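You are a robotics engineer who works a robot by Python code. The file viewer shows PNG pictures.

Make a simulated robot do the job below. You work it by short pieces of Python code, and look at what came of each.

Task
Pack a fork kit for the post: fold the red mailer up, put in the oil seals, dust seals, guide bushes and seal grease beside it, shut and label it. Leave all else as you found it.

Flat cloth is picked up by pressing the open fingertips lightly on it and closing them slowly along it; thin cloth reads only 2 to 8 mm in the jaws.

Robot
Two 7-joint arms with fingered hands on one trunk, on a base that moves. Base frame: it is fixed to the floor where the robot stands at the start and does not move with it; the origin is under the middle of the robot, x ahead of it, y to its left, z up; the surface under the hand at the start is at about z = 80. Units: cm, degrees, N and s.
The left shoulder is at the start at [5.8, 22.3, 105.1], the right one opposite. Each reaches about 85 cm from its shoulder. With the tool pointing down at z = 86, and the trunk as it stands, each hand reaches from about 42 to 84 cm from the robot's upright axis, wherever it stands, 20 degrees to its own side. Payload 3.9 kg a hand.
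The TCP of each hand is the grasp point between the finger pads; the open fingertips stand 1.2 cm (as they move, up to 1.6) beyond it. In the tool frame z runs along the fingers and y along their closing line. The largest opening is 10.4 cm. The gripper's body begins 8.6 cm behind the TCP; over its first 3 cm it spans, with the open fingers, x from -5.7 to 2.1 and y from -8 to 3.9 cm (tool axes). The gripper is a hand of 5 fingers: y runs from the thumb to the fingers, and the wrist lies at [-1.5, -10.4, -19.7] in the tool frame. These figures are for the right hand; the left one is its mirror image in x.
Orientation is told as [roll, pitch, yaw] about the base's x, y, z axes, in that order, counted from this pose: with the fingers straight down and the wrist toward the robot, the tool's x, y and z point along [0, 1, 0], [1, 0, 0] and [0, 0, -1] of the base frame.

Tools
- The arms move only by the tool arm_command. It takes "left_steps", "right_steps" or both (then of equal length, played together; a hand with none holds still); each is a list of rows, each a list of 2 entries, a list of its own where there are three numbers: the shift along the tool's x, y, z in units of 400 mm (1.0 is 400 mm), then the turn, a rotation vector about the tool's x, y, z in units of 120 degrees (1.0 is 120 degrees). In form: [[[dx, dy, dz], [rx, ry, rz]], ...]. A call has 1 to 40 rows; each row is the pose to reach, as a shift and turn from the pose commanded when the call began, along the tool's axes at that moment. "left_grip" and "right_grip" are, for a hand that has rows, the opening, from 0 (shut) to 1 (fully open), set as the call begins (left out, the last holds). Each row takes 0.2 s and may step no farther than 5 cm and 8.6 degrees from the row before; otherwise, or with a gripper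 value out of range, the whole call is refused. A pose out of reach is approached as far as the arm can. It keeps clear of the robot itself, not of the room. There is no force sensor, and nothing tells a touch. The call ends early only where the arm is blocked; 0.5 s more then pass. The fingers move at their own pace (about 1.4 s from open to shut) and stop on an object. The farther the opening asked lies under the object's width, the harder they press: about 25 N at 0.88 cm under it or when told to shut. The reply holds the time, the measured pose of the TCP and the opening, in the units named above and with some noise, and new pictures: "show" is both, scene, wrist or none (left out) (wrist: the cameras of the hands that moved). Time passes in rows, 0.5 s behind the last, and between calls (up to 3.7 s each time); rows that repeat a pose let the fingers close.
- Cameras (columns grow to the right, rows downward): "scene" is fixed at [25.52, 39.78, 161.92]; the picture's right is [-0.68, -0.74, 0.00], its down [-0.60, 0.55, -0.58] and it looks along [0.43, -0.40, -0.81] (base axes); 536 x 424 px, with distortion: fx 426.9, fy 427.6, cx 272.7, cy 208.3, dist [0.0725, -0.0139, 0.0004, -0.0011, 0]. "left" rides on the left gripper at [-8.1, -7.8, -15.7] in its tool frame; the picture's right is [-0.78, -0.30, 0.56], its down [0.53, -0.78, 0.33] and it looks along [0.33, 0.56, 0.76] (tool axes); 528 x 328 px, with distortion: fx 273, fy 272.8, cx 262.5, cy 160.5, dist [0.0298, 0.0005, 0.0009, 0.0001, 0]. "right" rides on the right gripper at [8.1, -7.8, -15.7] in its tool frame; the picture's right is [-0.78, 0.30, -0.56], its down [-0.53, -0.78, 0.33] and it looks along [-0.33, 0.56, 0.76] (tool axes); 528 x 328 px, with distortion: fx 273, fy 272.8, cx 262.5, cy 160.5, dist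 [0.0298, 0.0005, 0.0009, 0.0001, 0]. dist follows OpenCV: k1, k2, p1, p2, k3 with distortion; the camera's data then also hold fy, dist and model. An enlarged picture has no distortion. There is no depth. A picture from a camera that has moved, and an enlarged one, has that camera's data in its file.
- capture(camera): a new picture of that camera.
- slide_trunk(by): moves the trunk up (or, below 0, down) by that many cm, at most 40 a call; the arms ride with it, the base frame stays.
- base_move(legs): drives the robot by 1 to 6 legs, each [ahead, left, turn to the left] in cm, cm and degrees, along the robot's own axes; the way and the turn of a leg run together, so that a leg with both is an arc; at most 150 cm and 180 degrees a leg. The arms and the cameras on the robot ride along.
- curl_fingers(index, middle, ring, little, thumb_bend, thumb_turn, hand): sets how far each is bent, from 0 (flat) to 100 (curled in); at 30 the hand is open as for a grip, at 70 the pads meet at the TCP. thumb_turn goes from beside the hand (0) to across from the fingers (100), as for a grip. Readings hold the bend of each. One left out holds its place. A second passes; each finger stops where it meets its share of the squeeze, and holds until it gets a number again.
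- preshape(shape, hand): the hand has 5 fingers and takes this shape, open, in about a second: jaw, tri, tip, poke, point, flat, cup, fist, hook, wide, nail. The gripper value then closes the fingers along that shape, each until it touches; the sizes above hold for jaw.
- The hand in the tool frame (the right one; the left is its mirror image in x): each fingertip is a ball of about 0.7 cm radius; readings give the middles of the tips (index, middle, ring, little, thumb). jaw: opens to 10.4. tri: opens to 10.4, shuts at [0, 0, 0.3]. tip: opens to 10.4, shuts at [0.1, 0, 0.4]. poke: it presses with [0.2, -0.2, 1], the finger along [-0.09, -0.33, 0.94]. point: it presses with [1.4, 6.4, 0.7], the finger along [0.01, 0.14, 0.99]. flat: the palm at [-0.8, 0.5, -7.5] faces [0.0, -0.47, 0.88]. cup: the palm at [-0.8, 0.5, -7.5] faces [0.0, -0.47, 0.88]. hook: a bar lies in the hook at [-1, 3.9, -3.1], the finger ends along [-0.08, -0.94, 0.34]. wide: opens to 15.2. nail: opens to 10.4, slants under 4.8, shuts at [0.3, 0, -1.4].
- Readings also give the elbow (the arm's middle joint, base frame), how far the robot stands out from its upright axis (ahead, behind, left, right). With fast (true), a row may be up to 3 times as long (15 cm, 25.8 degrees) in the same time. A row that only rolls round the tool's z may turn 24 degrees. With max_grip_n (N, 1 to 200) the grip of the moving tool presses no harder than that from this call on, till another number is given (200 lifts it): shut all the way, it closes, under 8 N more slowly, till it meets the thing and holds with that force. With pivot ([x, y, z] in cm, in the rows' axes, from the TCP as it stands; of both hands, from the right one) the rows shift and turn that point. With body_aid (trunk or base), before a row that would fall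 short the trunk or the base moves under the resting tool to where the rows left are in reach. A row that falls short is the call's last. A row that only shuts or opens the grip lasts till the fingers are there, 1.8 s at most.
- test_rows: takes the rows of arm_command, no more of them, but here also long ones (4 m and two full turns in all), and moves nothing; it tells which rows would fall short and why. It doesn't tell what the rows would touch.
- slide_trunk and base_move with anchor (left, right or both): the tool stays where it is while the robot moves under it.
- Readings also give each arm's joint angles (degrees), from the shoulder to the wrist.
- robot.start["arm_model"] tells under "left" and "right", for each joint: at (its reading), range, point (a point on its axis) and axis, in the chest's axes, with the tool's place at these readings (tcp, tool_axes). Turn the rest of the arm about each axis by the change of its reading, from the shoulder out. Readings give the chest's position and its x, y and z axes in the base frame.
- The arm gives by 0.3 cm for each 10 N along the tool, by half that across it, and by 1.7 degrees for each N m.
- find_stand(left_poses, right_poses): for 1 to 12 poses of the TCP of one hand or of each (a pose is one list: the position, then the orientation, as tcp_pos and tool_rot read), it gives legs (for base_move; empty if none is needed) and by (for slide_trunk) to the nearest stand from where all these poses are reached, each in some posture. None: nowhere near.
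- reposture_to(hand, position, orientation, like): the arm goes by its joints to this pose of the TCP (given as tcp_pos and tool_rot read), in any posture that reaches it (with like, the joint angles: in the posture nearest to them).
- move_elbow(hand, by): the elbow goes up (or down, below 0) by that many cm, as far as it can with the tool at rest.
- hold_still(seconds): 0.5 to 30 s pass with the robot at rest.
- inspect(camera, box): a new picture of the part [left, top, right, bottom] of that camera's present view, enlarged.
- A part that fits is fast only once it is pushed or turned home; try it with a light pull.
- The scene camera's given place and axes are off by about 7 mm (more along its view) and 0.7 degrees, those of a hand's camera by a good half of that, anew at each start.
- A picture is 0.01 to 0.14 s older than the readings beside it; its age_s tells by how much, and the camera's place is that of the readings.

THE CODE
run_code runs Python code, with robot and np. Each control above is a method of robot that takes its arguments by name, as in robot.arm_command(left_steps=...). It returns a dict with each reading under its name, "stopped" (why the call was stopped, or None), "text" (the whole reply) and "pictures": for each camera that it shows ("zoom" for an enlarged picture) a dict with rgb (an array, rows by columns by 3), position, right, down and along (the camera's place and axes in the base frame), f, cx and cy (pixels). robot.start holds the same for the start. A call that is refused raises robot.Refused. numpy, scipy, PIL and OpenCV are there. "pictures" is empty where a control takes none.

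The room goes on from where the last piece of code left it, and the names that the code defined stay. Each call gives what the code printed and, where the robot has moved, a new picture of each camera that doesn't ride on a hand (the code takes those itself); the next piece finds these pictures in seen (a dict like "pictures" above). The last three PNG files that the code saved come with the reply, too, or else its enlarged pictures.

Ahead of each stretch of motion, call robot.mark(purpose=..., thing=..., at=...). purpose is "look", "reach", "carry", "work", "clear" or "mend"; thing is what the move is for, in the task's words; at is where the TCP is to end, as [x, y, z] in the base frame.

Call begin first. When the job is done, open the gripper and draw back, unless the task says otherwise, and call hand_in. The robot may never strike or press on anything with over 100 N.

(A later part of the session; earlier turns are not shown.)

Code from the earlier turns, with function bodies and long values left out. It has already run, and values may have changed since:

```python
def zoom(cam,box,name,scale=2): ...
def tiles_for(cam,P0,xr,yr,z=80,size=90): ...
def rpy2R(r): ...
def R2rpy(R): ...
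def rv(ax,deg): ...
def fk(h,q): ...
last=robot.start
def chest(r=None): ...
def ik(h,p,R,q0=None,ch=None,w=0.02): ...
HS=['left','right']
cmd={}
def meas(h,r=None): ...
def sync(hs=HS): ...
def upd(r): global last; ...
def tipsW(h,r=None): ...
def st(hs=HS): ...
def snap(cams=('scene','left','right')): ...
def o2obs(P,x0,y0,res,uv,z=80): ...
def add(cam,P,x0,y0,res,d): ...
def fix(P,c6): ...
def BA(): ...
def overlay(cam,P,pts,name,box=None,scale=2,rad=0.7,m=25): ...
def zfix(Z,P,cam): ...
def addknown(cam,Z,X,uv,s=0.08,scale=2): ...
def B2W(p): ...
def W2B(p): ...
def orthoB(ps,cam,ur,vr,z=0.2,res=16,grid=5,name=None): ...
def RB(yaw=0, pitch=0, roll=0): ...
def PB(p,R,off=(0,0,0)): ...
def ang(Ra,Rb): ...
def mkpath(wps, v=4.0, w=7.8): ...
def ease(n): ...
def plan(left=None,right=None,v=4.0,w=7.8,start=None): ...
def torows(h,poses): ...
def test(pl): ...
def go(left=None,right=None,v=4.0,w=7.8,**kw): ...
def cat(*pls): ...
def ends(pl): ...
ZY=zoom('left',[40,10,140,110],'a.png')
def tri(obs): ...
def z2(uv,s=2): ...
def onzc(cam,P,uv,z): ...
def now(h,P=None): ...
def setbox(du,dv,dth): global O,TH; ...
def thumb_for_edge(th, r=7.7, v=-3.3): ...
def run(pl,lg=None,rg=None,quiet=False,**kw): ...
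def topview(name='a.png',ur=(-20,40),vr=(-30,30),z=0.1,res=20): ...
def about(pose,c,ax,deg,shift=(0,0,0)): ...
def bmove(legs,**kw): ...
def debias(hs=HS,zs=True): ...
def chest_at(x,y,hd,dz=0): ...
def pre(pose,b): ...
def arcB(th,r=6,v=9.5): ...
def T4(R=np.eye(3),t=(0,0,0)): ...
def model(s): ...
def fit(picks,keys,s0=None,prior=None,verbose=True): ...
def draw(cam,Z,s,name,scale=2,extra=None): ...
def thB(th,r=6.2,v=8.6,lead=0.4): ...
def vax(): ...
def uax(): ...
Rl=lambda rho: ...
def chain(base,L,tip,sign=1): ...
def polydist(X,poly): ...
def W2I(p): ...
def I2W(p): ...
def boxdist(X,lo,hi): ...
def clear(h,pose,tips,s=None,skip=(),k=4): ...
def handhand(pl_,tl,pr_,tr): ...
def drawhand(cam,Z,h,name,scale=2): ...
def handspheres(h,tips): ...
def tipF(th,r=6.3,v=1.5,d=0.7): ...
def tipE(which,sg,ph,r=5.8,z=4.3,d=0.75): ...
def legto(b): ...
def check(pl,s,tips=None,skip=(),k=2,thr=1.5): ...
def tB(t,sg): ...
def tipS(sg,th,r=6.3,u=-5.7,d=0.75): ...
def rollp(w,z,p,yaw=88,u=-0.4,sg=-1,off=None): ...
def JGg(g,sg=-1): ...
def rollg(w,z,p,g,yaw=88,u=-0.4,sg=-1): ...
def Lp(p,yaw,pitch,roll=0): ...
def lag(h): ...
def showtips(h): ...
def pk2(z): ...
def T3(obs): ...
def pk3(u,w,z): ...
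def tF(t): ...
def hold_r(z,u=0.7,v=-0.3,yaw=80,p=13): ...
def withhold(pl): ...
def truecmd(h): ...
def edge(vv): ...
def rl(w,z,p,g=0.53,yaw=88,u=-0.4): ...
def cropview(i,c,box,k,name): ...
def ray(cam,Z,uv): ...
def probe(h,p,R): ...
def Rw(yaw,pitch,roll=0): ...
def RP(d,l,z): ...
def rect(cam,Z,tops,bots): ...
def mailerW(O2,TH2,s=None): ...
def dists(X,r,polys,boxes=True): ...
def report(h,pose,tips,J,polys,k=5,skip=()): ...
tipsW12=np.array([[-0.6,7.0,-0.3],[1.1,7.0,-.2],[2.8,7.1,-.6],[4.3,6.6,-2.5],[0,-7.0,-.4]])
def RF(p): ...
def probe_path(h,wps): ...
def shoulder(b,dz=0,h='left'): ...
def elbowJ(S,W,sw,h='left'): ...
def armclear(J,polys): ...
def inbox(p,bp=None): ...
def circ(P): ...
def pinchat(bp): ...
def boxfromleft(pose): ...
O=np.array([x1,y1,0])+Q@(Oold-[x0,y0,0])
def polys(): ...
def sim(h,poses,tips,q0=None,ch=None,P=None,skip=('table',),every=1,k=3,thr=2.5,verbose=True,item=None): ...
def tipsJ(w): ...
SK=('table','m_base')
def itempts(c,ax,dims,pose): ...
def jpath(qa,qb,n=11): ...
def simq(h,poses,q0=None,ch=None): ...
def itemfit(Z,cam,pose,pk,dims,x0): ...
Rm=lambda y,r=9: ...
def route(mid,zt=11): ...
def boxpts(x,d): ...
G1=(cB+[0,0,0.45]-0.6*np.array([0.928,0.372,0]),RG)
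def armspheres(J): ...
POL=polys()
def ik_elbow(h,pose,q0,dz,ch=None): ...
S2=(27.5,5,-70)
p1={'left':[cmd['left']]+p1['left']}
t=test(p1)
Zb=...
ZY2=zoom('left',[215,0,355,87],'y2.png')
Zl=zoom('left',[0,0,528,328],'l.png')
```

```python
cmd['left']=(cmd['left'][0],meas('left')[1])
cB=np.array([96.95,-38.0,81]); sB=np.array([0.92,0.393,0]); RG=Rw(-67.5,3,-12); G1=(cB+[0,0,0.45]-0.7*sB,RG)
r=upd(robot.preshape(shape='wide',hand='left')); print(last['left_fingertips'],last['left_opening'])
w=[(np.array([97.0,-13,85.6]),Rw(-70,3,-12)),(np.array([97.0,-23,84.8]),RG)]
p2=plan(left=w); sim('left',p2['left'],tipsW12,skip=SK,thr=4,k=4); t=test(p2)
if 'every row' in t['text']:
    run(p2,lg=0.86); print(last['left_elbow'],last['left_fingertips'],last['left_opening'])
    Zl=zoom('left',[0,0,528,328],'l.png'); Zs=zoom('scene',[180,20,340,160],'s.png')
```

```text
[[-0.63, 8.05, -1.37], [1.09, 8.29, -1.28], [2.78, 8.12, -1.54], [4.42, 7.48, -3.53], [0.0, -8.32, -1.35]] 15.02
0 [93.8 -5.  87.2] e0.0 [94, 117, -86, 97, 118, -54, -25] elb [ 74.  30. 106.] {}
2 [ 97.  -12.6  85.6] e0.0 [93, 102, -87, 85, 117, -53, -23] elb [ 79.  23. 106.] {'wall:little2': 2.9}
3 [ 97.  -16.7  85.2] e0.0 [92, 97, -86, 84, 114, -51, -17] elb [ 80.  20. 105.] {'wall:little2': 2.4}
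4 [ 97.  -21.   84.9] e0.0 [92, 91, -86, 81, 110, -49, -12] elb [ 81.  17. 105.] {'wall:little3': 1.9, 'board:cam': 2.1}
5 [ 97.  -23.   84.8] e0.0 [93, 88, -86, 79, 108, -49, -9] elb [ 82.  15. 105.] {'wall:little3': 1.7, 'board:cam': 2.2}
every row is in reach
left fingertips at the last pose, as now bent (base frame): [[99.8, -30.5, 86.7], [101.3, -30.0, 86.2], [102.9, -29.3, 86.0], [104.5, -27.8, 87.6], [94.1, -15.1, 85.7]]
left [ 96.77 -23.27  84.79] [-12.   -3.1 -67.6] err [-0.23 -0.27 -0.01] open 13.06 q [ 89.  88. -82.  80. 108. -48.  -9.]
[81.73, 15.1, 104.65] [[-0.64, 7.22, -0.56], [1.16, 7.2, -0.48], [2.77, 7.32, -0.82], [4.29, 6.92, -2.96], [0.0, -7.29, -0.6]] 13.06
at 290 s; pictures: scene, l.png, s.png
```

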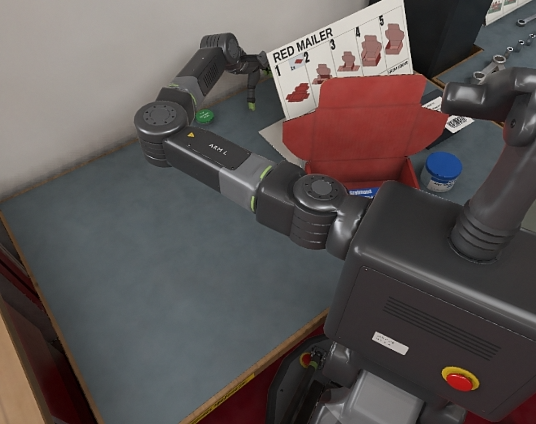

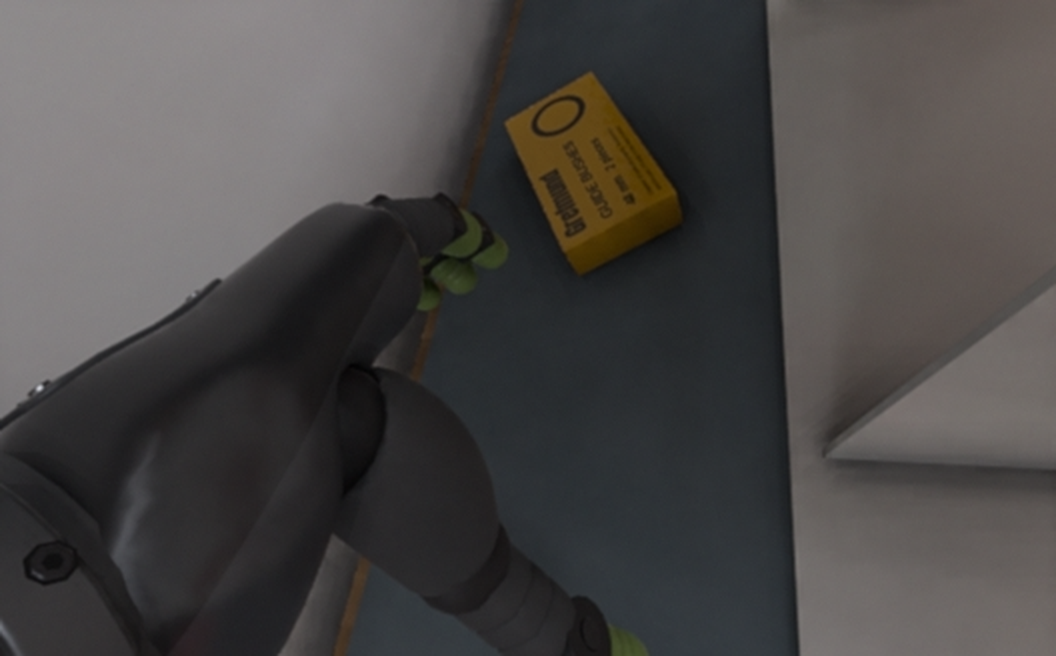

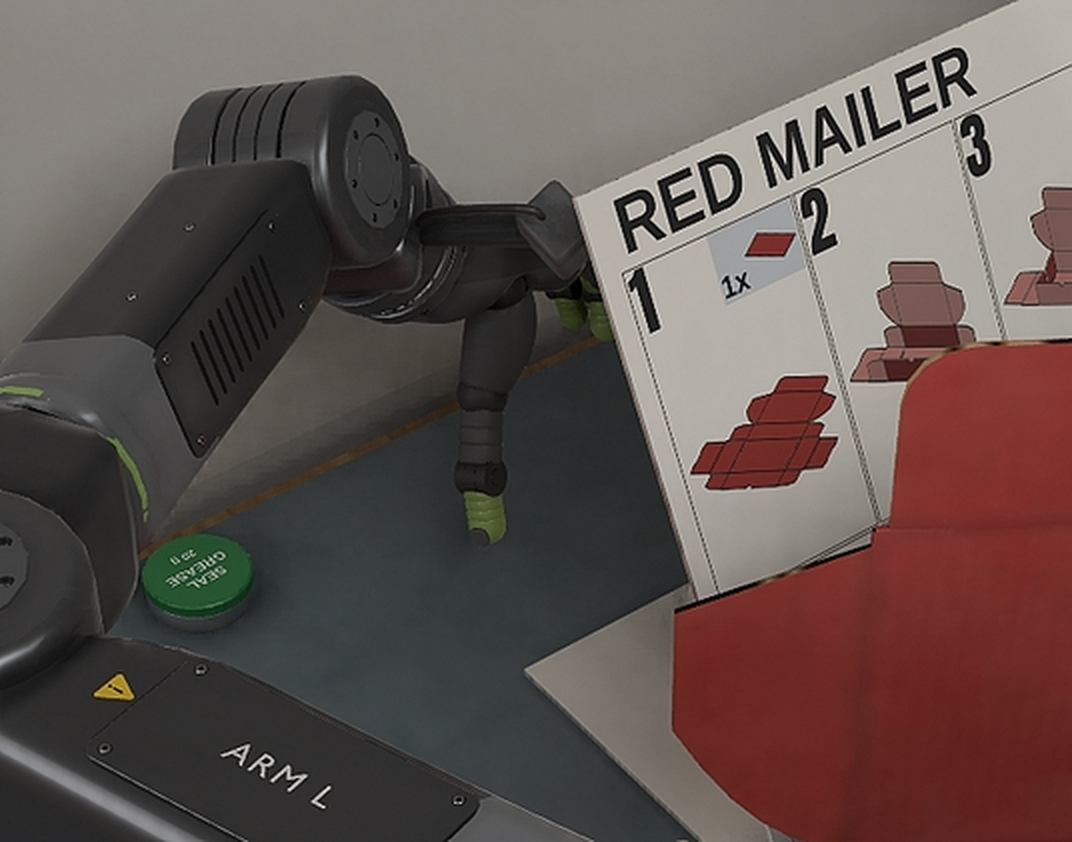

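```python
Tb=np.array([onzc('left',Zl,z2(u),82.03) for u in [(565,254),(675,190),(591,71),(503,123)]]); print(Tb,Tb.mean(0),[round(np.linalg.norm(Tb[i]-Tb[i-1]),2) for i in range(4)],np.degrees(np.arctan2(*(Tb[3]+Tb[2]-Tb[0]-Tb[1])[1::-1])))
print(onzc('left',Zl,z2((580,276)),80),onzc('left',Zl,z2((683,222)),80),'leg',onzc('left',Zl,z2((826,456)),80.4),'edge',[W2I(onzc('left',Zl,z2(u),80)) for u in [(514,0),(460,205),(335,650)]])
for dz in (-6,-7.5,-9):
    qq=ik_elbow('left',cmd['left'],np.array(last['left_joint angles']),dz)
    p3=plan(left=[(np.array([96.8,-32,84.0]),RG),(G1[0]+[0,0.3,2.2],RG),G1],v=3)
    print(dz); sim('left',p3['left'][-4:],last['left_fingertips'],simq('left',p3['left'][:-4],qq)[-1][0],skip=SK,thr=4,k=4)
```

```text
[[ 97.65 -32.33  82.03]
 [ 92.61 -34.72  82.03]
 [ 96.73 -44.78  82.03]
 [101.95 -42.61  82.03]] [ 97.24 -38.61  82.03] [np.float64(11.14), np.float64(5.58), np.float64(10.87), np.float64(5.66)] -67.50373040155237
[ 97.62 -32.45  80.  ] [ 92.62 -34.53  80.  ] leg [ 88.52 -23.15  80.4 ] edge [array([ 50.98, -67.47,   0.  ]), array([ 50.55, -47.37,   0.  ]), array([ 50.43, -24.13,   0.  ])]
-6
0 [ 96.7 -33.9  83.9] e0.0 [58, 58, -20, 64, 72, -69, -7] elb [80.  3. 94.] {'wall:little3': 0.8, 'board:cam': 3.3}
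1 [ 96.3 -37.4  83.8] e0.0 [64, 52, -23, 57, 69, -69, -8] elb [80. -1. 95.] {'wall:little3': 0.7, 'board:fore': 2.6, 'm_wl:elbow': 3.5}
2 [ 96.3 -38.2  82.9] e0.0 [65, 51, -24, 55, 68, -68, -8] elb [79. -2. 94.] {'wall:little3': 0.7, 'board:fore': 2.1, 'm_wl:elbow': 2.8}
3 [ 96.3 -38.3  81.4] e0.0 [64, 50, -24, 55, 68, -67, -9] elb [79. -2. 94.] {'wall:little3': 0.7, 'board:fore': 2.3, 'm_wl:elbow': 2.7, 'leg:cam': 3.8}
-7.5
0 [ 96.7 -33.9  83.9] e0.0 [57, 57, -17, 64, 71, -71, -7] elb [80.  2. 94.] {'wall:little3': 0.8, 'board:cam': 3.3}
1 [ 96.3 -37.4  83.8] e0.0 [64, 51, -21, 57, 67, -70, -8] elb [80. -1. 94.] {'wall:little3': 0.7, 'board:fore': 2.4, 'm_wl:elbow': 3.1}
2 [ 96.3 -38.2  82.9] e0.0 [64, 50, -21, 55, 66, -69, -9] elb [79. -2. 94.] {'wall:little3': 0.7, 'board:fore': 1.9, 'm_wl:elbow': 2.4}
3 [ 96.3 -38.3  81.4] e0.0 [63, 50, -21, 55, 66, -67, -10] elb [79. -2. 93.] {'wall:little3': 0.7, 'board:fore': 2.1, 'm_wl:elbow': 2.3, 'leg:cam': 3.8}
-9
0 [ 96.7 -33.9  83.9] e0.0 [56, 55, -15, 64, 69, -72, -8] elb [80.  2. 93.] {'wall:little3': 0.8, 'board:cam': 3.3}
1 [ 96.3 -37.4  83.8] e0.0 [63, 50, -18, 57, 65, -71, -9] elb [79. -2. 94.] {'wall:little3': 0.7, 'board:fore': 2.2, 'm_wl:elbow': 2.8}
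2 [ 96.3 -38.2  82.9] e0.0 [64, 49, -19, 55, 64, -70, -9] elb [79. -2. 94.] {'wall:little3': 0.7, 'board:fore': 1.8, 'm_wl:elbow': 2.1}
3 [ 96.3 -38.3  81.4] e0.0 [62, 49, -19, 55, 64, -69, -10] elb [79. -2. 93.] {'wall:little3': 0.7, 'board:fore': 2.0, 'm_wl:elbow': 2.0, 'leg:cam': 3.8}
at 290 s; pictures: none, as the robot has not moved
```

```python
cB=np.array([97.1,-38.4,81]); RG=Rw(-68.5,3,-12); G1=(cB+[0,0,0.42]-0.8*sB,RG)
Hv=(G1[0]+[0.1,0.3,2.0],RG)
p3=plan(left=[(np.array([96.8,-31,83.9]),RG),Hv],v=3)
best=None
for dz in (-2,-3,-4,-5):
    qq=ik_elbow('left',cmd['left'],np.array(last['left_joint angles']),dz); o=simq('left',p3['left']+[G1],qq)
    print(dz,o[-1][2][3].round(1),[report('left',po,last['left_fingertips'],x[2],POL,3,SK) for po,x in ((Hv,o[-2]),(G1,o[-1]))])
r=upd(robot.move_elbow(hand='left',by=-4)); print(r['text'].split('\n')[0]); st(['left']); print(last['left_elbow'],truecmd('left'))
sim('left',p3['left']+[G1],last['left_fingertips'],skip=SK,thr=4,k=4);
```

```text
-2 [79.9 -1.6 95.6] [{'wall:little3': 0.6, 'board:fore': 2.2, 'm_wl:elbow': 3.6}, {'wall:little3': 0.7, 'board:fore': 2.3, 'm_wl:elbow': 3.2}]
-3 [79.6 -2.  94.9] [{'wall:little3': 0.6, 'board:fore': 2.0, 'm_wl:elbow': 3.1}, {'wall:little3': 0.7, 'board:fore': 2.1, 'm_wl:elbow': 2.8}]
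-4 [79.4 -2.2 94.6] [{'wall:little3': 0.6, 'board:fore': 1.9, 'm_wl:elbow': 2.8}, {'wall:little3': 0.7, 'board:fore': 2.0, 'm_wl:elbow': 2.5}]
-5 [79.3 -2.4 94.3] [{'wall:little3': 0.6, 'board:fore': 1.8, 'm_wl:elbow': 2.6}, {'wall:little3': 0.7, 'board:fore': 1.9, 'm_wl:elbow': 2.3}]
clock: 292.3
left [ 96.78 -23.28  84.79] [-12.   -3.1 -67.6] err [-0.22 -0.28 -0.01] open 13.06 q [ 25.  82.  -9.  80.  98. -56.  -7.]
[81.47, 14.94, 100.91] [ 96.98 -23.01  84.73]
0 [ 97.  -24.7  84.6] e0.0 [35, 77, -13, 77, 92, -61, -7] elb [81. 13. 99.] {'wall:little3': 1.4, 'board:cam': 2.5}
1 [ 96.9 -27.8  84.2] e0.0 [45, 70, -18, 73, 85, -65, -6] elb [81. 10. 96.] {'wall:little3': 1.2, 'board:cam': 2.9}
2 [ 96.8 -30.8  83.9] e0.0 [53, 64, -21, 68, 80, -67, -7] elb [81.  6. 95.] {'wall:little3': 1.0, 'board:cam': 3.2}
3 [ 96.7 -33.9  83.7] e0.0 [60, 59, -24, 63, 76, -68, -8] elb [81.  3. 95.] {'wall:little3': 0.8, 'board:cam': 3.5}
4 [ 96.5 -37.   83.5] e0.0 [65, 54, -27, 57, 72, -68, -9] elb [80. -1. 95.] {'wall:little3': 0.7, 'board:fore': 3.1}
5 [ 96.5 -38.4  83.4] e0.0 [68, 52, -28, 54, 71, -68, -10] elb [80. -2. 95.] {'wall:little3': 0.6, 'board:fore': 1.8, 'm_wl:elbow': 2.7}
6 [ 96.4 -38.7  81.4] e0.0 [66, 51, -28, 52, 71, -65, -11] elb [79. -2. 95.] {'wall:little3': 0.7, 'board:fore': 2.0, 'm_wl:elbow': 2.4}
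at 292 s; pictures: scene
```

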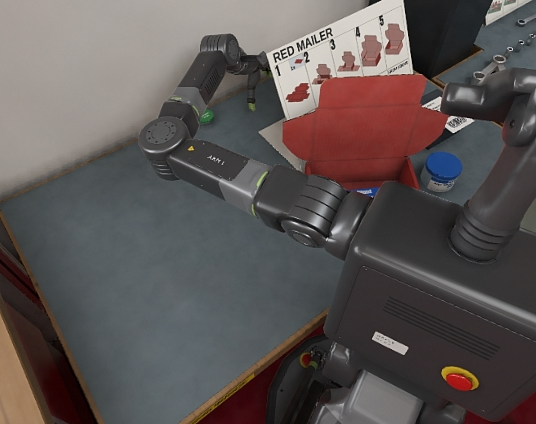

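```python
t=test(p3)
if 'every row' in t['text']:
    run(p3); print(last['left_elbow'],tipsW('left'))
    Zl=zoom('left',[0,0,528,328],'l.png'); Zs=zoom('scene',[180,20,340,160],'s.png')
```

```text
every row is in reach
left fingertips at the last pose, as now bent (base frame): [[98.6, -45.2, 84.4], [100.2, -44.6, 84.0], [101.8, -44.1, 83.9], [103.4, -43.0, 85.6], [93.9, -31.5, 83.6]]
left [ 96.64 -38.42  83.25] [-12.3  -2.7 -68.7] err [ 0.18 -0.01 -0.17] open 13.06 q [ 67.  52. -26.  54.  70. -68. -10.]
[79.86, -2.45, 94.86] [[ 98.78 -45.29  84.27]
 [100.4  -44.66  83.81]
 [101.98 -44.18  83.81]
 [103.61 -43.02  85.55]
 [ 94.1  -31.56  83.49]]
at 295 s; pictures: scene, l.png, s.png
```

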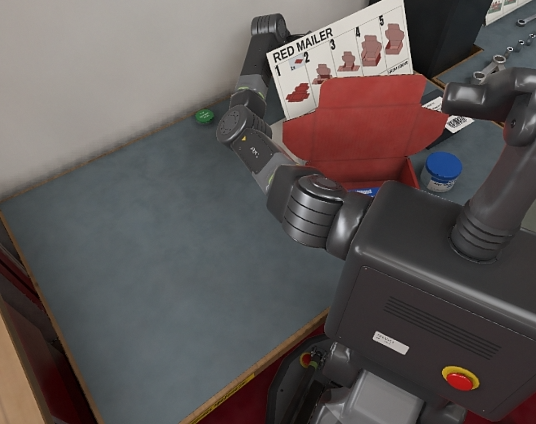

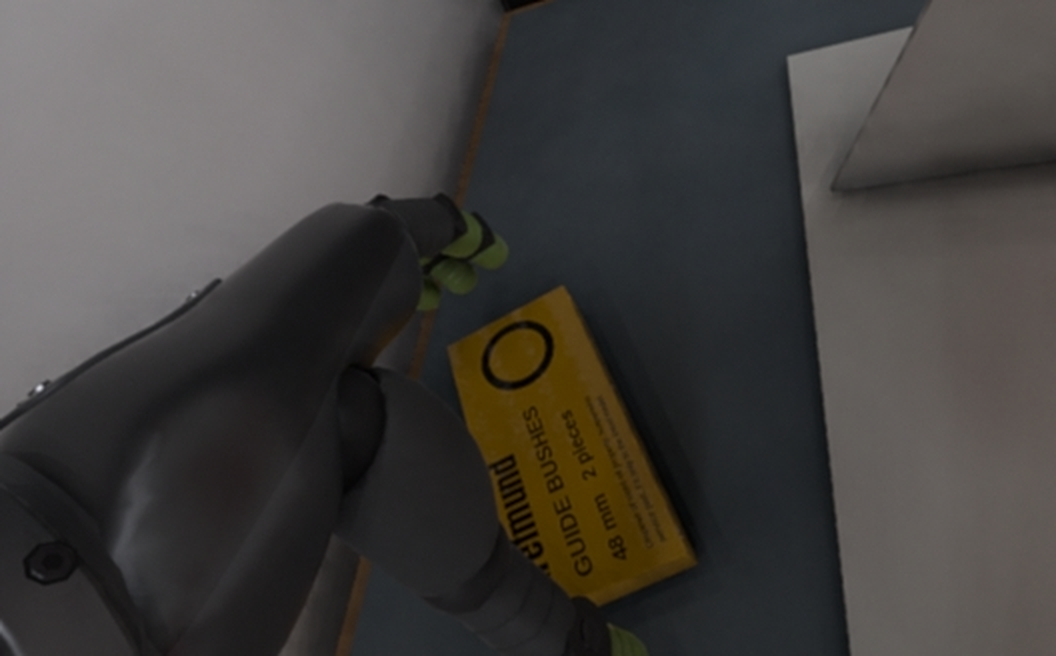

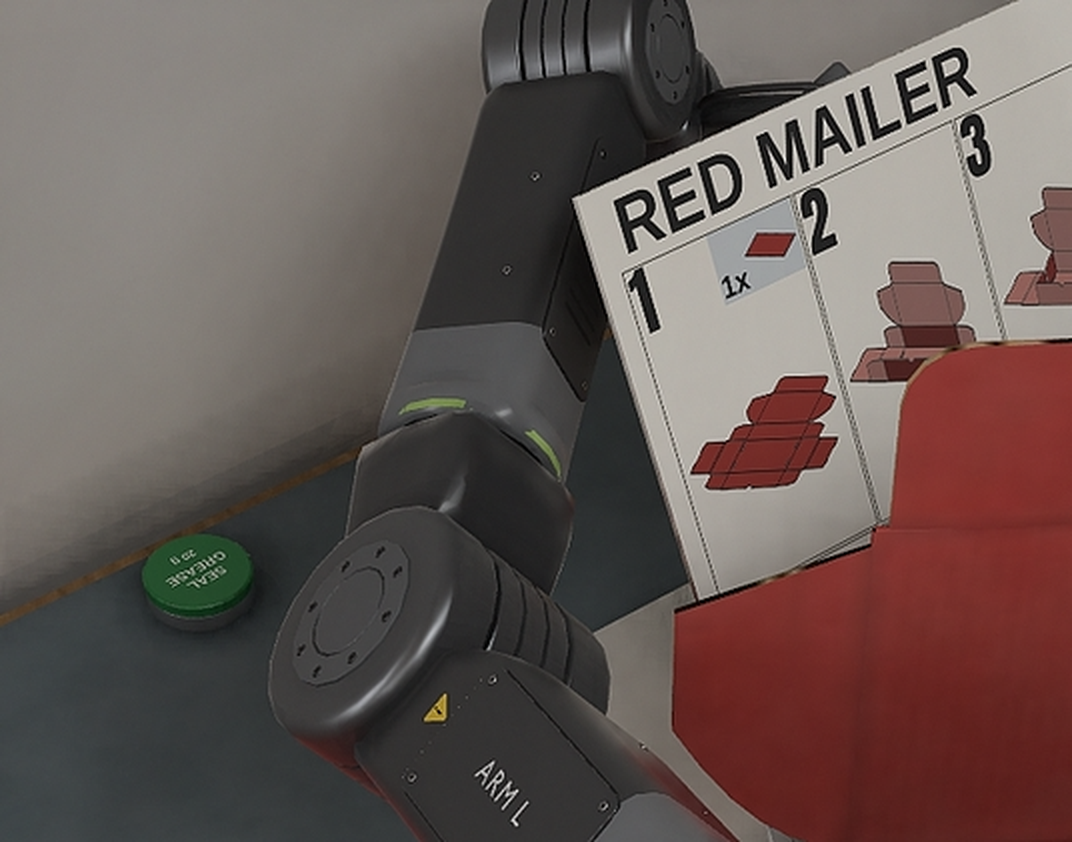

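```python
Pc=np.array([onzc('left',Zl,z2(u),82.03) for u in [(690,545),(565,285),(446,347)]]); print(Pc,np.linalg.norm(Pc[0]-Pc[1]),np.linalg.norm(Pc[2]-Pc[1]))
c=(Pc[0]+Pc[2])/2; pn,Rn=now('left',Zl) if False else now('left'); print(c,pn,meas('left')[0],(c-pn)@Rw(-68.5,0,0),onzc('left',Zl,z2((696,564)),80))
```

```text
[[ 92.39 -34.86  82.03]
 [ 96.51 -44.73  82.03]
 [101.77 -42.67  82.03]] 10.69778200459991 5.656795977029231
[ 97.08 -38.76  82.03] [ 96.61 -38.49  83.38] [ 96.64 -38.42  83.25] [0.34 0.43 1.35] [ 92.53 -34.59  80.  ]
at 295 s; pictures: none, as the robot has not moved
```

```python
G1=(cmd['left'][0]+[-0.2,-0.4,-1.92],RG)
run(plan(left=[G1],v=1.2)); r=run({'left':[cmd['left']]},lg=0.0,max_grip_n=15)
print(last['left_fingertips'],tipsW('left'))
Zl=zoom('left',[0,0,528,328],'l.png')
```

```text
left [ 96.37 -38.73  81.43] [-12.3  -2.8 -68.7] err [ 0.11  0.08 -0.07] open 13.06 q [ 65.  51. -26.  53.  70. -66. -11.]
left [ 96.31 -38.74  81.55] [-12.2  -2.8 -68.6] err [0.05 0.07 0.05] open 10.74 q [ 65.  51. -26.  54.  70. -66. -11.]
[[-0.6, 6.0, 0.27], [1.13, 5.68, 0.34], [2.75, 5.72, 0.03], [4.37, 5.29, -1.71], [-0.01, -6.64, -0.14]] [[ 97.9  -44.56  81.71]
 [ 99.35 -43.67  81.26]
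 [100.9  -43.11  81.22]
 [102.54 -41.94  82.56]
 [ 93.91 -32.55  81.36]]
at 297 s; pictures: scene, l.png
```

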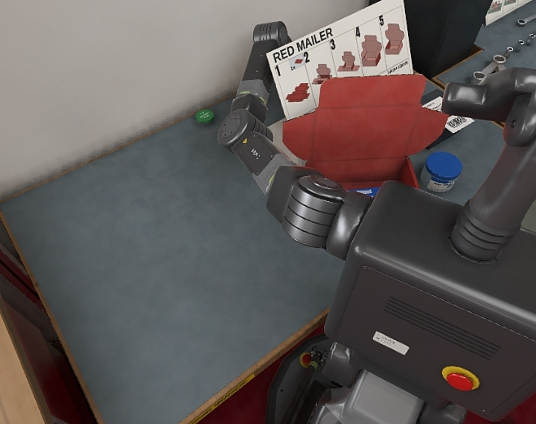

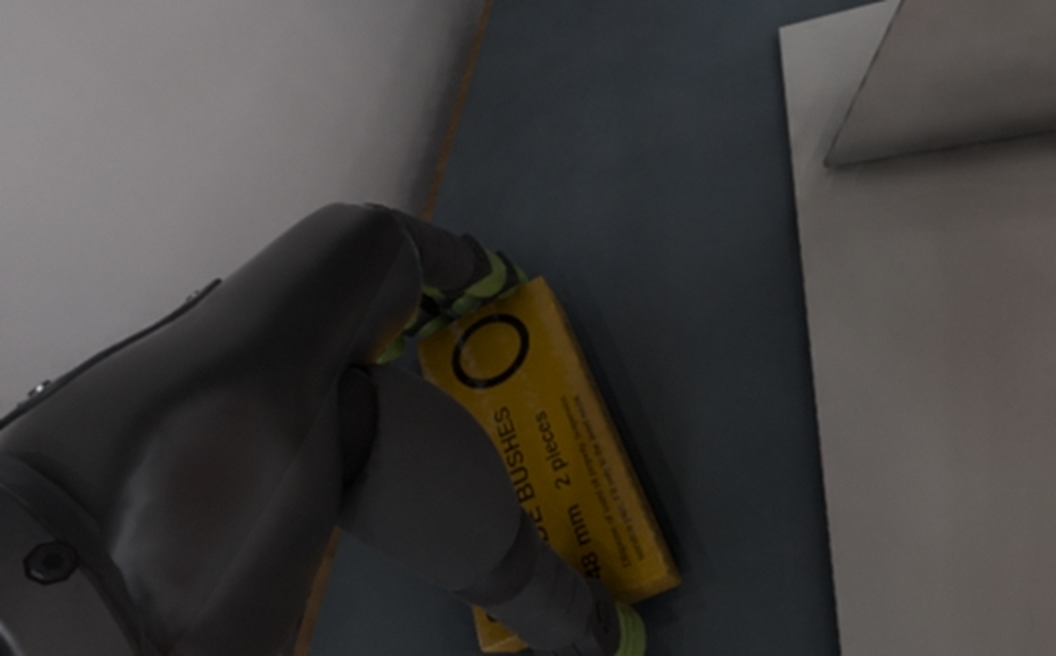

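```python
IT=itempts([97.08,-38.55,80],-67.5,(10.7,5.6,2.03),meas('left')); ITc=IT.mean(0); print(ITc)
tb=np.array(last['left_fingertips']); tb[4]=[0,-6.1,0.15]; tipsRel=np.array([[-.6,6.7,-.1],[1.1,6.7,0],[2.75,6.7,-.4],[4.3,6.3,-2.4],[0,-6.7,-.15]])
S3=(21.5,13.5,-43); ch3=chest_at(*S3); print(shoulder(S3))
for yw in (-90,-80,-70,-60):
  for cu,cv in ((-1,-2),(0,-2),(-1,-1)):
    R=RB(yw,3,-12); p=B2W([cu,cv,3.17+1.015])-R@ITc
    q,e,J=ik('left',p,R,np.array([70,35,-58,110,74,-72,-22.]),ch3); q2,e2,J2=ik('left',p+[0,0,6],R,q,ch3)
    print(yw,cu,cv,q.round(0),report('left',(p,R),tipsRel,J,POL,3,SK),report('left',(p+[0,0,6],R),tipsRel,J2,POL,2,SK))
```

```text
[0.88 0.08 0.36]
[ 40.72  25.79 104.82]
-90 -1 -2 [ 72.  26. -56. 100.  92. -80. -18.] {'m_L:wrist': -0.2, 'm_T:wrist': -0.2, 'm_wl:wrist': 0.0} {'m_T:wrist': 0.3, 'm_L:palm': 2.6}
-90 0 -2 [ 72.  25. -55.  97.  93. -81. -19.] {'m_L:wrist': -1.2, 'm_T:wrist': -1.2, 'm_wl:wrist': -0.9} {'m_T:wrist': -0.7, 'm_L:palm': 1.6}
-90 -1 -1 [ 72.  27. -55. 100.  93. -80. -18.] {'m_L:wrist': -0.2, 'm_T:wrist': -0.2, 'm_wl:wrist': -0.1} {'m_T:wrist': 0.3, 'm_L:palm': 2.6}
-80 -1 -2 [ 71.  28. -56. 105.  86. -76.  -6.] {'m_ir:middle2': 1.3, 'm_eBr:middle2': 1.7, 'm_L:wrist': 1.9} {'m_T:wrist': 2.4, 'm_L:palm': 3.0}
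-80 0 -2 [ 71.  27. -56. 103.  87. -76.  -8.] {'m_L:wrist': 0.9, 'm_T:wrist': 0.9, 'm_wl:wrist': 0.9} {'m_T:wrist': 1.4, 'm_L:palm': 2.0}
-80 -1 -1 [ 71.  30. -55. 106.  87. -76.  -7.] {'m_L:wrist': 1.9, 'm_T:wrist': 1.9, 'm_wl:wrist': 1.9} {'m_T:wrist': 2.4, 'm_L:palm': 3.0}
-70 -1 -2 [ 70.  29. -55. 110.  78. -74.   6.] {'m_ir:middle2': 1.8, 'm_B:little2': 2.2, 'm_eBr:middle2': 2.2} {'m_L:little2': 2.7, 'm_ir:index3': 3.4}
-70 0 -2 [ 70.  29. -55. 108.  79. -74.   5.] {'m_B:little2': 1.2, 'm_L:little2': 1.2, 'm_ir:middle2': 1.8} {'m_L:little2': 1.7, 'm_ir:index3': 3.4}
-70 -1 -1 [ 69.  31. -55. 111.  79. -74.   6.] {'m_B:little2': 2.2, 'm_L:little2': 2.2, 'm_ir:middle2': 2.8} {'m_L:little2': 2.7, 'm_F:thumb3': 3.8}
-60 -1 -2 [ 67.  29. -54. 115.  69. -75.  19.] {'m_B:little2': 1.6, 'm_L:little2': 1.6, 'm_F:thumb2': 1.8} {'m_L:little3': 2.1, 'm_F:thumb3': 3.0}
-60 0 -2 [ 68.  29. -54. 113.  70. -75.  17.] {'m_B:little2': 0.6, 'm_L:little2': 0.6, 'm_ir:index3': 2.1} {'m_L:little3': 1.1, 'm_B:ring3': 3.4}
-60 -1 -1 [ 67.  31. -54. 115.  70. -75.  18.] {'m_B:little2': 1.6, 'm_L:little2': 1.6, 'm_F:thumb2': 1.8} {'m_L:little3': 2.1, 'm_F:thumb3': 3.0}
at 297 s; pictures: none, as the robot has not moved
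```

```python
Rpb=RB(-74,3,-12); Ppb=(B2W([-0.6,-2.4,3.17+1.015])-Rpb@ITc,Rpb)
x0,y0,h0=last['robot x, y, heading']
def basesim(q,pose,b0,b1,n=10):
    zs=[]
    for t in np.linspace(0,1,n)[1:]:
        b=np.array(b0)*(1-t)+np.array(b1)*t; q,e,J=ik('left',*pose,q,chest_at(*b)); zs.append((round(J[3][2]),round(e,1)))
    print('  base',zs); return q
for Pe in [(np.array([93.0,-5,87.]),Rw(-72,3,-12)),(np.array([95,-10,86.5]),Rw(-70,3,-12))]:
    pe=plan(left=[(G1[0]+[0,0.3,1.8],RG),(np.array([96.7,-30,84]),RG),(np.array([96.8,-19,85.2]),RG),Pe],v=3.5)
    q=sim('left',pe['left'],tb,skip=SK[1:],thr=3,k=4,item=None)
    q=basesim(q,Pe,(x0,y0,h0),S3)
    w=[(np.array([84,3,90.]),Rw(-85,3,-12)),(np.array([70,4,92.5]),Rw(-100,3,-12)),(B2W([-3.5,11,12.5]),Rpb),(Ppb[0]+B2W([-0.5,1.5,6.5])-O,Rpb),(Ppb[0]+[0,0,2.5],Rpb),Ppb]
    pc=plan(left=w,start={'left':Pe}); sim('left',pc['left'],tb,q,ch3,skip=SK,thr=2.5,item=IT)
```

```text
0 [ 96.3 -38.6  83.2] e0.0 [67, 51, -26, 55, 70, -68, -9] elb [80. -2. 95.] {'wall:little2': 1.3, 'board:fore': 1.9, 'table:thumb3': 1.9, 'm_wl:elbow': 2.7}
1 [ 96.4 -36.8  83.6] e0.0 [64, 55, -25, 59, 72, -69, -8] elb [80. -0. 95.] {'wall:little2': 1.4, 'table:thumb3': 2.4}
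2 [ 96.6 -32.7  83.8] e0.0 [56, 61, -21, 66, 77, -68, -7] elb [81.  4. 95.] {'wall:little2': 1.6, 'table:thumb3': 2.6}
3 [ 96.7 -28.9  84.1] e0.0 [47, 68, -17, 72, 82, -66, -6] elb [81.  8. 96.] {'wall:little2': 1.8, 'table:thumb3': 2.8, 'board:cam': 2.9}
4 [ 96.8 -25.4  84.5] e0.0 [36, 75, -12, 77, 90, -63, -7] elb [81. 12. 98.] {'wall:little2': 2.1, 'board:cam': 2.5}
5 [ 96.8 -21.9  84.9] e0.0 [16, 76, 9, 81, 91, -65, -8] elb [81. 15. 97.] {'board:cam': 2.0, 'wall:little2': 2.4}
6 [ 96.8 -18.5  85.3] e0.0 [5, 71, 27, 83, 87, -72, -10] elb [79. 17. 95.] {'board:cam': 2.6, 'wall:little2': 2.7}
8 [ 95.6 -11.8  86.1] e0.0 [-5, 62, 49, 89, 84, -84, -15] elb [77. 19. 91.] {}
11 [93. -5. 87.] e0.0 [-12, 55, 65, 96, 84, -96, -19] elb [74. 22. 88.] {'table:elbow': 2.7}
  base [(90, np.float64(0.0)), (92, np.float64(0.0)), (94, np.float64(0.0)), (94, np.float64(0.0)), (93, np.float64(0.0)), (93, np.float64(0.0)), (93, np.float64(0.0)), (93, np.float64(0.0)), (94, np.float64(0.0))]
0 [91.8 -3.3 87.5] e0.0 [70, 41, -21, 63, 73, -87, -25] elb [72. 26. 94.] {}
4 [78.8  3.6 91.2] e0.0 [54, 52, -10, 95, 91, -97, -18] elb [70. 34. 92.] {}
8 [63.7 -0.  92.5] e0.0 [55, 46, -15, 117, 97, -99, -5] elb [69. 31. 90.] {}
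12 [ 53.7 -14.7  91.6] e0.0 [67, 21, -36, 110, 80, -95, 3] elb [68. 15. 89.] {}
14 [ 52.7 -17.2  86.2] e0.0 [62, 19, -41, 107, 74, -89, -1] elb [66. 15. 87.] {'m_ir:index2': 1.8, 'm_eBr:middle2': 2.3, 'm_L:palm': 2.3}
15 [ 52.7 -17.2  84.7] e0.0 [60, 20, -41, 107, 73, -88, -2] elb [66. 16. 86.] {'m_ir:index2': 1.8, 'm_B:little2': 2.2, 'm_eBr:middle2': 2.2}
0 [ 96.3 -38.6  83.2] e0.0 [67, 52, -26, 55, 70, -68, -9] elb [80. -2. 95.] {'wall:little2': 1.3, 'board:fore': 1.9, 'table:thumb3': 2.0, 'm_wl:elbow': 2.8}
1 [ 96.4 -36.5  83.7] e0.0 [63, 55, -25, 59, 72, -69, -8] elb [80.  0. 95.] {'wall:little2': 1.4, 'table:thumb3': 2.4}
2 [ 96.6 -32.2  83.9] e0.0 [55, 62, -21, 67, 77, -68, -7] elb [81.  5. 95.] {'wall:little2': 1.6, 'table:thumb3': 2.6}
3 [ 96.7 -28.2  84.2] e0.0 [45, 69, -16, 73, 84, -66, -6] elb [81.  9. 96.] {'wall:little2': 1.9, 'board:cam': 2.8, 'table:thumb3': 2.9}
4 [ 96.8 -24.6  84.5] e0.0 [32, 77, -10, 78, 92, -62, -7] elb [81. 13. 98.] {'wall:little2': 2.2, 'board:cam': 2.4}
5 [ 96.8 -20.9  85. ] e0.0 [12, 74, 16, 81, 89, -67, -9] elb [80. 15. 96.] {'board:cam': 1.9, 'wall:little2': 2.5}
8 [ 95.4 -11.2  86.3] e0.0 [-6, 61, 51, 91, 83, -86, -15] elb [77. 19. 91.] {}
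9 [ 95.  -10.   86.5] e0.0 [-7, 60, 54, 92, 83, -88, -16] elb [76. 20. 90.] {}
  base [(92, np.float64(0.0)), (94, np.float64(0.0)), (94, np.float64(0.0)), (93, np.float64(0.0)), (93, np.float64(0.0)), (93, np.float64(0.0)), (94, np.float64(0.0)), (95, np.float64(0.0)), (97, np.float64(0.0))]
0 [94.1 -7.9 86.9] e0.0 [77, 33, -23, 49, 68, -83, -28] elb [72. 21. 96.] {}
4 [83.4  3.1 90.1] e0.0 [57, 50, -11, 86, 86, -97, -22] elb [70. 32. 92.] {}
8 [67.3  3.1 92.5] e0.0 [50, 50, -8, 115, 98, -100, -9] elb [69. 34. 90.] {}
12 [ 55.8 -11.   92.2] e0.0 [64, 26, -31, 113, 84, -98, 2] elb [68. 18. 89.] {}
15 [ 52.7 -17.2  86.2] e0.0 [61, 19, -39, 107, 73, -90, -1] elb [66. 15. 86.] {'m_ir:index2': 1.8, 'm_eBr:middle2': 2.3, 'm_L:palm': 2.3}
16 [ 52.7 -17.2  84.7] e0.0 [60, 19, -40, 107, 72, -89, -2] elb [65. 16. 86.] {'m_ir:index2': 1.8, 'm_B:little2': 2.2, 'm_eBr:middle2': 2.2}
at 297 s; pictures: none, as the robot has not moved
```

```python
Pm=(np.array([97.0,-24,84.6]),RG)
pe=plan(left=[(G1[0]+[0,0.3,1.6],RG),(np.array([96.7,-32,83.8]),RG),Pm],v=3.2); t=test(pe)
if 'every row' in t['text']:
    robot.mark(purpose='carry',thing='guide bushes',at=[float(x) for x in Ppb[0]])
    run(pe); print(last['left_elbow'],last['left_fingertips'])
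    Zl=zoom('left',[0,0,528,328],'l.png')
    Pe=(np.array([94.5,-9,86.8]),Rw(-72,3,-12))
    for dz in (4,5.5,7):
        q=ik_elbow('left',cmd['left'],np.array(last['left_joint angles']),dz); print(dz,q.round(0))
        p2=plan(left=[(np.array([96.8,-16,85.5]),RG),Pe]); o=simq('left',p2['left'],q); print([int(x[2][3][2]) for x in o])
        q=basesim(o[-1][0],Pe,(x0,y0,h0),S3)
        pc=plan(left=w,start={'left':Pe}); o=simq('left',pc['left'],q,ch3); print([int(x[2][3][2]) for x in o],o[-1][0].round(0),max(x[1] for x in o))
```

```text
every row is in reach
left fingertips at the last pose, as now bent (base frame): [[98.5, -29.7, 84.7], [100.0, -28.9, 84.2], [101.6, -28.3, 84.3], [103.1, -27.2, 85.6], [94.6, -17.9, 84.3]]
left [ 96.89 -23.76  84.41] [-11.9  -2.9 -68.6] err [-0.11  0.24 -0.19] open 9.85 q [ 29.  78.  -9.  78.  94. -60.  -8.]
[81.6, 13.85, 98.95] [[-0.62, 6.06, 0.23], [1.11, 5.96, 0.41], [2.88, 5.91, 0.06], [4.37, 5.29, -1.71], [0.04, -6.14, 0.09]]
4 [ 56.  85. -46.  78. 104. -52.  -9.]
[104, 107, 109, 111, 112]
  base [(110, np.float64(0.0)), (107, np.float64(0.0)), (105, np.float64(0.0)), (102, np.float64(0.0)), (101, np.float64(0.0)), (100, np.float64(0.0)), (100, np.float64(0.0)), (100, np.float64(0.0)), (101, np.float64(0.0))]
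[100, 100, 100, 100, 100, 101, 101, 102, 101, 100, 100, 99, 99, 99, 98, 96, 96] [ 81.  33. -69. 107.  88. -64.   2.] 0.0003058147507968285
5.5 [ 90.  86. -84.  78. 109. -49. -11.]
[104, 105, 105, 106, 106]
  base [(106, np.float64(0.0)), (105, np.float64(0.0)), (105, np.float64(0.0)), (105, np.float64(0.0)), (104, np.float64(0.0)), (104, np.float64(0.0)), (104, np.float64(0.0)), (104, np.float64(0.0)), (104, np.float64(0.0))]
[103, 104, 104, 104, 104, 104, 105, 105, 105, 105, 105, 105, 106, 106, 105, 103, 103] [ 96.  35. -89. 107.  99. -50.   1.] 0.0002936240413745548
7 [ 130.   85. -127.   78.  113.  -46.  -12.]
[104, 102, 101, 99, 98]
  base [(101, np.float64(0.0)), (103, np.float64(0.0)), (105, np.float64(0.0)), (107, np.float64(0.0)), (108, np.float64(0.0)), (109, np.float64(0.0)), (109, np.float64(0.0)), (109, np.float64(0.0)), (108, np.float64(0.0))]
[108, 109, 109, 109, 109, 108, 108, 108, 109, 110, 111, 113, 114, 114, 114, 113, 112] [ 117.   32. -114.  107.  118.  -32.   -8.] 0.0003343387863747566
at 300 s; pictures: scene, l.png
```

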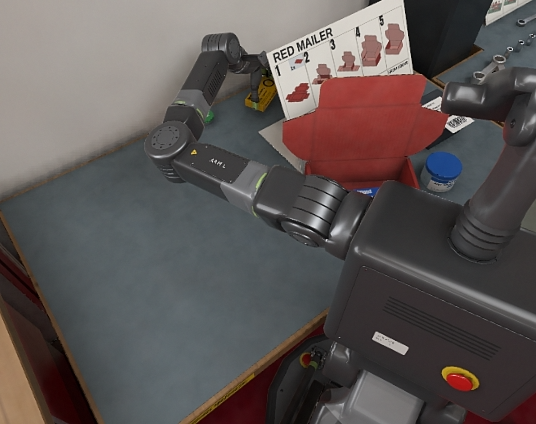

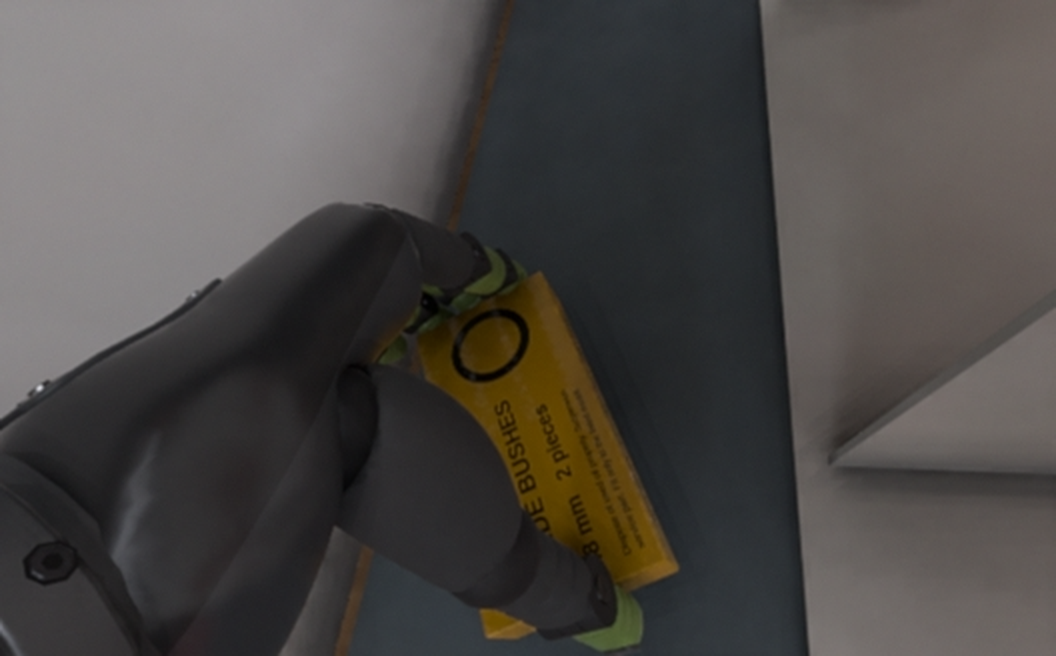

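```python
r=upd(robot.move_elbow(hand='left',by=5.2)); st(['left']); print(last['left_elbow'])
p2=plan(left=[(np.array([96.9,-16,85.5]),RG),Pe]); o=simq('left',p2['left']); print([int(x[2][3][2]) for x in o])
q=basesim(o[-1][0],Pe,(x0,y0,h0),S3)
pc=plan(left=w,start={'left':Pe}); o2=simq('left',pc['left'],q,ch3); print([int(x[2][3][2]) for x in o2],o2[-1][0].round(0),max(x[1] for x in o2))
if min(x[2][3][2] for x in o+o2)>92 and max(x[1] for x in o2)<0.3 and 'every row' in test(p2)['text']:
    run(p2); print(last['left_elbow'])
```

```text
left [ 96.95 -24.02  84.69] [-12.   -3.1 -68.5] err [-0.05 -0.02  0.09] open 9.81 q [ 68.  86. -60.  78. 107. -50. -11.]
[81.62, 14.51, 104.19]
[105, 107, 108, 110, 110]
  base [(109, np.float64(0.0)), (107, np.float64(0.0)), (105, np.float64(0.0)), (104, np.float64(0.0)), (103, np.float64(0.0)), (102, np.float64(0.0)), (102, np.float64(0.0)), (102, np.float64(0.0)), (102, np.float64(0.0))]
[101, 101, 101, 101, 102, 102, 103, 103, 103, 102, 102, 101, 101, 101, 100, 99, 98] [ 86.  34. -76. 107.  92. -59.   2.] 0.0003116919406809923
every row is in reach
left fingertips at the last pose, as now bent (base frame): [[95.8, -15.0, 87.0], [97.2, -14.3, 86.4], [98.9, -13.7, 86.5], [100.4, -12.6, 87.8], [92.5, -3.1, 86.4]]
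left [94.29 -9.07 87.  ] [-12.   -2.9 -71.7] err [-0.21 -0.07  0.2 ] open 9.8 q [ 66. 111. -72.  93. 133. -45. -32.]
[75.97, 25.66, 111.5]
at 304 s; pictures: scene
```

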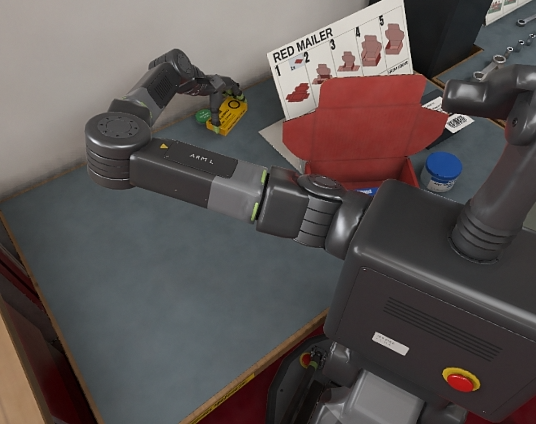

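```python
S3=(20.5,12.5,-42); ch3=chest_at(*S3); print(shoulder(S3),legto(S3))
x0,y0,h0=last['robot x, y, heading']
q=basesim(np.array(last['left_joint angles']),cmd['left'],(x0,y0,h0),S3); print(q.round(0))
Gt=(np.array([103.6,-7.3,81.3]),Rw(-88,0,28)); qq,e,J=ik('left',*Gt,q,ch3); print('tin',qq.round(0),e,report('left',Gt,tipsJ(6.5),J,POL,4,SK))
if q[3]>15:
    r=bmove([legto(S3)],anchor='left')
    for h in HS: cmd[h]=(truecmd(h),meas(h)[1])
    print(last['left_elbow'],cmd['left'][0],shoulder(last['robot x, y, heading']))
    Zl=zoom('left',[0,0,528,328],'l.png')
```

```text
[ 39.11  25.52 105.62] [-10.126296896577925, -1.1966838420818686, 28.400000000000006]
  base [(110, np.float64(0.0)), (107, np.float64(0.0)), (105, np.float64(0.0)), (103, np.float64(0.0)), (102, np.float64(0.0)), (101, np.float64(0.0)), (101, np.float64(0.0)), (102, np.float64(0.0)), (102, np.float64(0.0))]
[ 91.  36. -63.  35. 100. -69. -34.]
tin [ 86.  37. -69.  38.  88. -47. -63.] 0.0004989856493856215 {'wall:little3': 0.2, 'foot:index1': 11.4, 'board:cam': 14.4, 'm_wl:cam': 14.7}
base [20.71, 12.55, -42.3]
left [93.95 -9.94 86.67] [-11.9  -3.  -72.6] err [-0.55 -0.94 -0.13] open 9.81 q [ 87.  37. -56.  39.  94. -70. -32.]
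right [ 34.65 -31.88  97.41] [  0.4 -15.5  14.6] err [-0.48 -0.06  0.13] open 0.0 q [109.  86. -85. 126. 116. -52. -20.]
[71.47, 20.62, 101.47] [93.96 -9.88 86.96] [ 39.29  25.2  105.75]
at 308 s; pictures: scene, l.png
```

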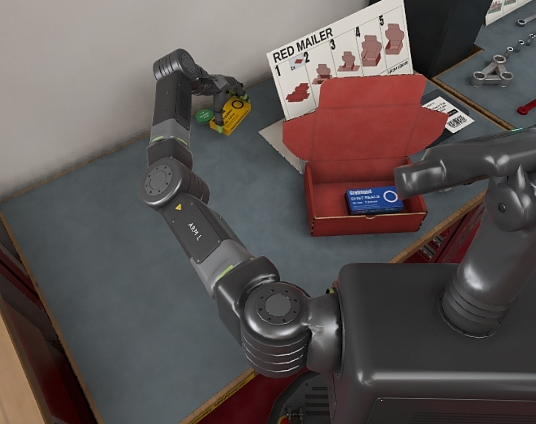

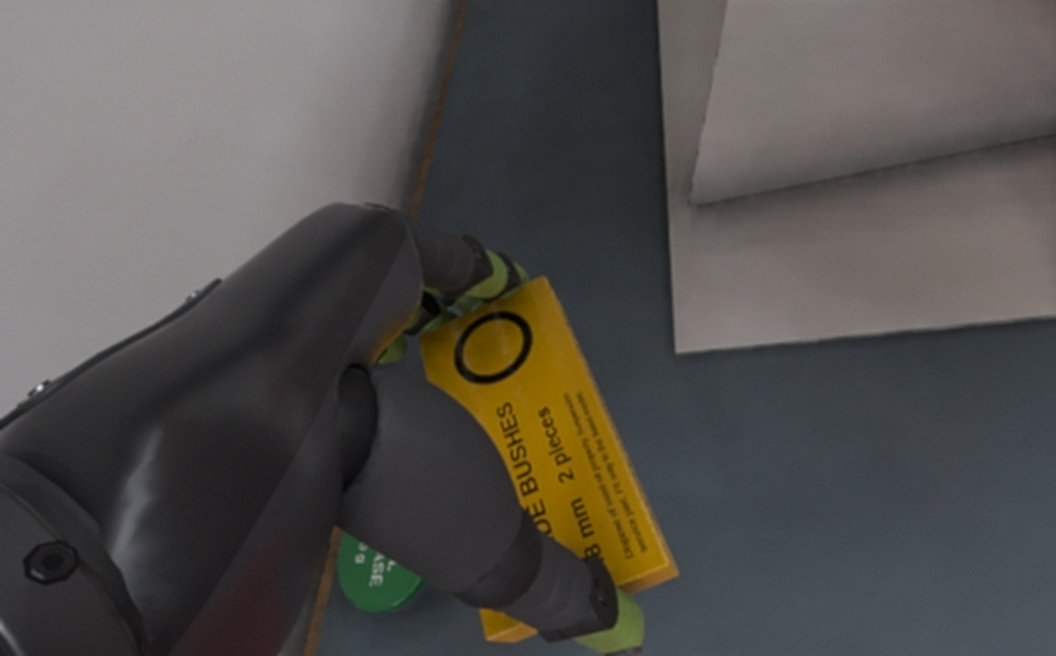

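```python
x=itemfit(Zl,'left',meas('left'),[((-1,1,-1),(545,277)),((1,1,-1),(419,342)),((-1,-1,-1),(673,560)),((-1,-1,1),(679,575)),((1,-1,1),(485,641))],(5.6,10.7,2.03),np.r_[ITc,3,12,0])
IT=boxpts(x,(5.6,10.7,2.03)); ITc=x[:3]
Rpb=RB(-74,3,-12); Ppb=(B2W([-0.6,-2.4,3.17+1.015])-Rpb@ITc,Rpb); print(W2B(IT@Rpb.T+Ppb[0])[[0,1,4,5,24,25,28,29]])
w=[(np.array([86,0,89.5]),Rw(-82,3,-12)),(np.array([72,5,92.]),Rw(-100,3,-12)),(B2W([-4,12,12.3]),Rpb),(Ppb[0]+B2W([-0.8,2.5,7.3])-O,Rpb),(Ppb[0]+[0,0,3],Rpb)]
pc=plan(left=w); sim('left',pc['left'],last['left_fingertips'],skip=('m_base',),thr=2.5,item=IT); t=test(pc)
```

```text
[ 0.9  -0.   -0.08  7.91 19.71 -1.12] 3.5686383188451316
[[-4.91  1.81  5.27]
 [-4.7   2.05  3.26]
 [-1.83 -8.4   4.35]
 [-1.62 -8.15  2.35]
 [ 0.42  3.35  6.02]
 [ 0.63  3.6   4.02]
 [ 3.5  -6.85  5.11]
 [ 3.71 -6.61  3.1 ]]
0 [93.  -8.1 87.4] e0.0 [86, 41, -56, 46, 95, -72, -31] elb [ 72.  23. 101.] {}
4 [81.5  2.4 90.6] e0.0 [75, 66, -51, 86, 108, -76, -27] elb [ 69.  38. 101.] {}
8 [65.9  2.2 92.2] e0.0 [74, 71, -51, 113, 114, -74, -20] elb [ 68.  40. 102.] {}
12 [ 54.9 -12.   92. ] e0.0 [83, 42, -60, 112, 98, -72, 0] elb [71. 24. 99.] {}
15 [ 52.6 -17.2  87.3] e0.0 [80, 33, -66, 106, 90, -67, 0] elb [70. 19. 97.] {'m_ir:middle2': 1.7, 'm_eBr:middle2': 2.4, 'm_sr:middle2': 2.4}
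every row is in reach
left fingertips at the last pose, as now bent (base frame): [[49.7, -22.5, 87.6], [51.2, -23.0, 87.0], [52.8, -23.6, 87.0], [54.8, -23.9, 88.4], [55.1, -11.5, 87.0]]
at 308 s; pictures: scene
```

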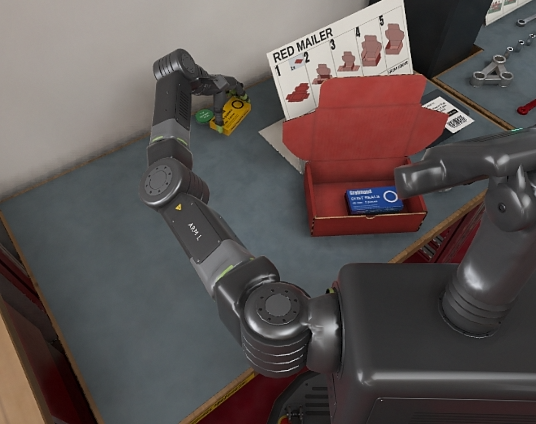

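```python
ITc=np.array([0.88,0.1,0.36])
Ppb=(B2W([-0.6,-2.2,3.17+1.015])-Rpb@ITc,Rpb)
w=[(np.array([86,0,89.5]),Rw(-82,3,-12)),(np.array([72,5,92.]),Rw(-100,3,-12)),(B2W([-4,12,12.3]),Rpb),(Ppb[0]+B2W([-0.8,2.5,7.3])-O,Rpb),(Ppb[0]+[0,0,2.2],Rpb)]
pc=plan(left=w); t=test(pc)
if 'every row' in t['text']:
    run(pc); print(last['left_elbow'],W2B(Ppb[0])); showtips('left')
    Zl=zoom('left',[0,0,528,328],'l.png'); Zb=zoom('scene',[255,95,455,315],'b.png')
```

```text
every row is in reach
left fingertips at the last pose, as now bent (base frame): [[50.0, -22.3, 87.2], [51.5, -22.7, 86.7], [53.1, -23.4, 86.6], [55.1, -23.6, 88.0], [55.4, -11.2, 86.6]]
left [ 52.8  -17.03  86.89] [ -12.1   -3.2 -112.6] err [-0.07 -0.05 -0.02] open 9.74 q [ 78.  34. -64. 107.  89. -68.   0.]
[70.4, 19.67, 96.48] [-1.39 -2.29  4.71]
[[-0.32, -8.25, 7.02], [1.16, -7.71, 6.56], [2.62, -7.15, 6.56], [4.5, -6.11, 7.94], [-3.26, 3.65, 6.6]] open 9.74
at 313 s; pictures: scene, l.png, b.png
```

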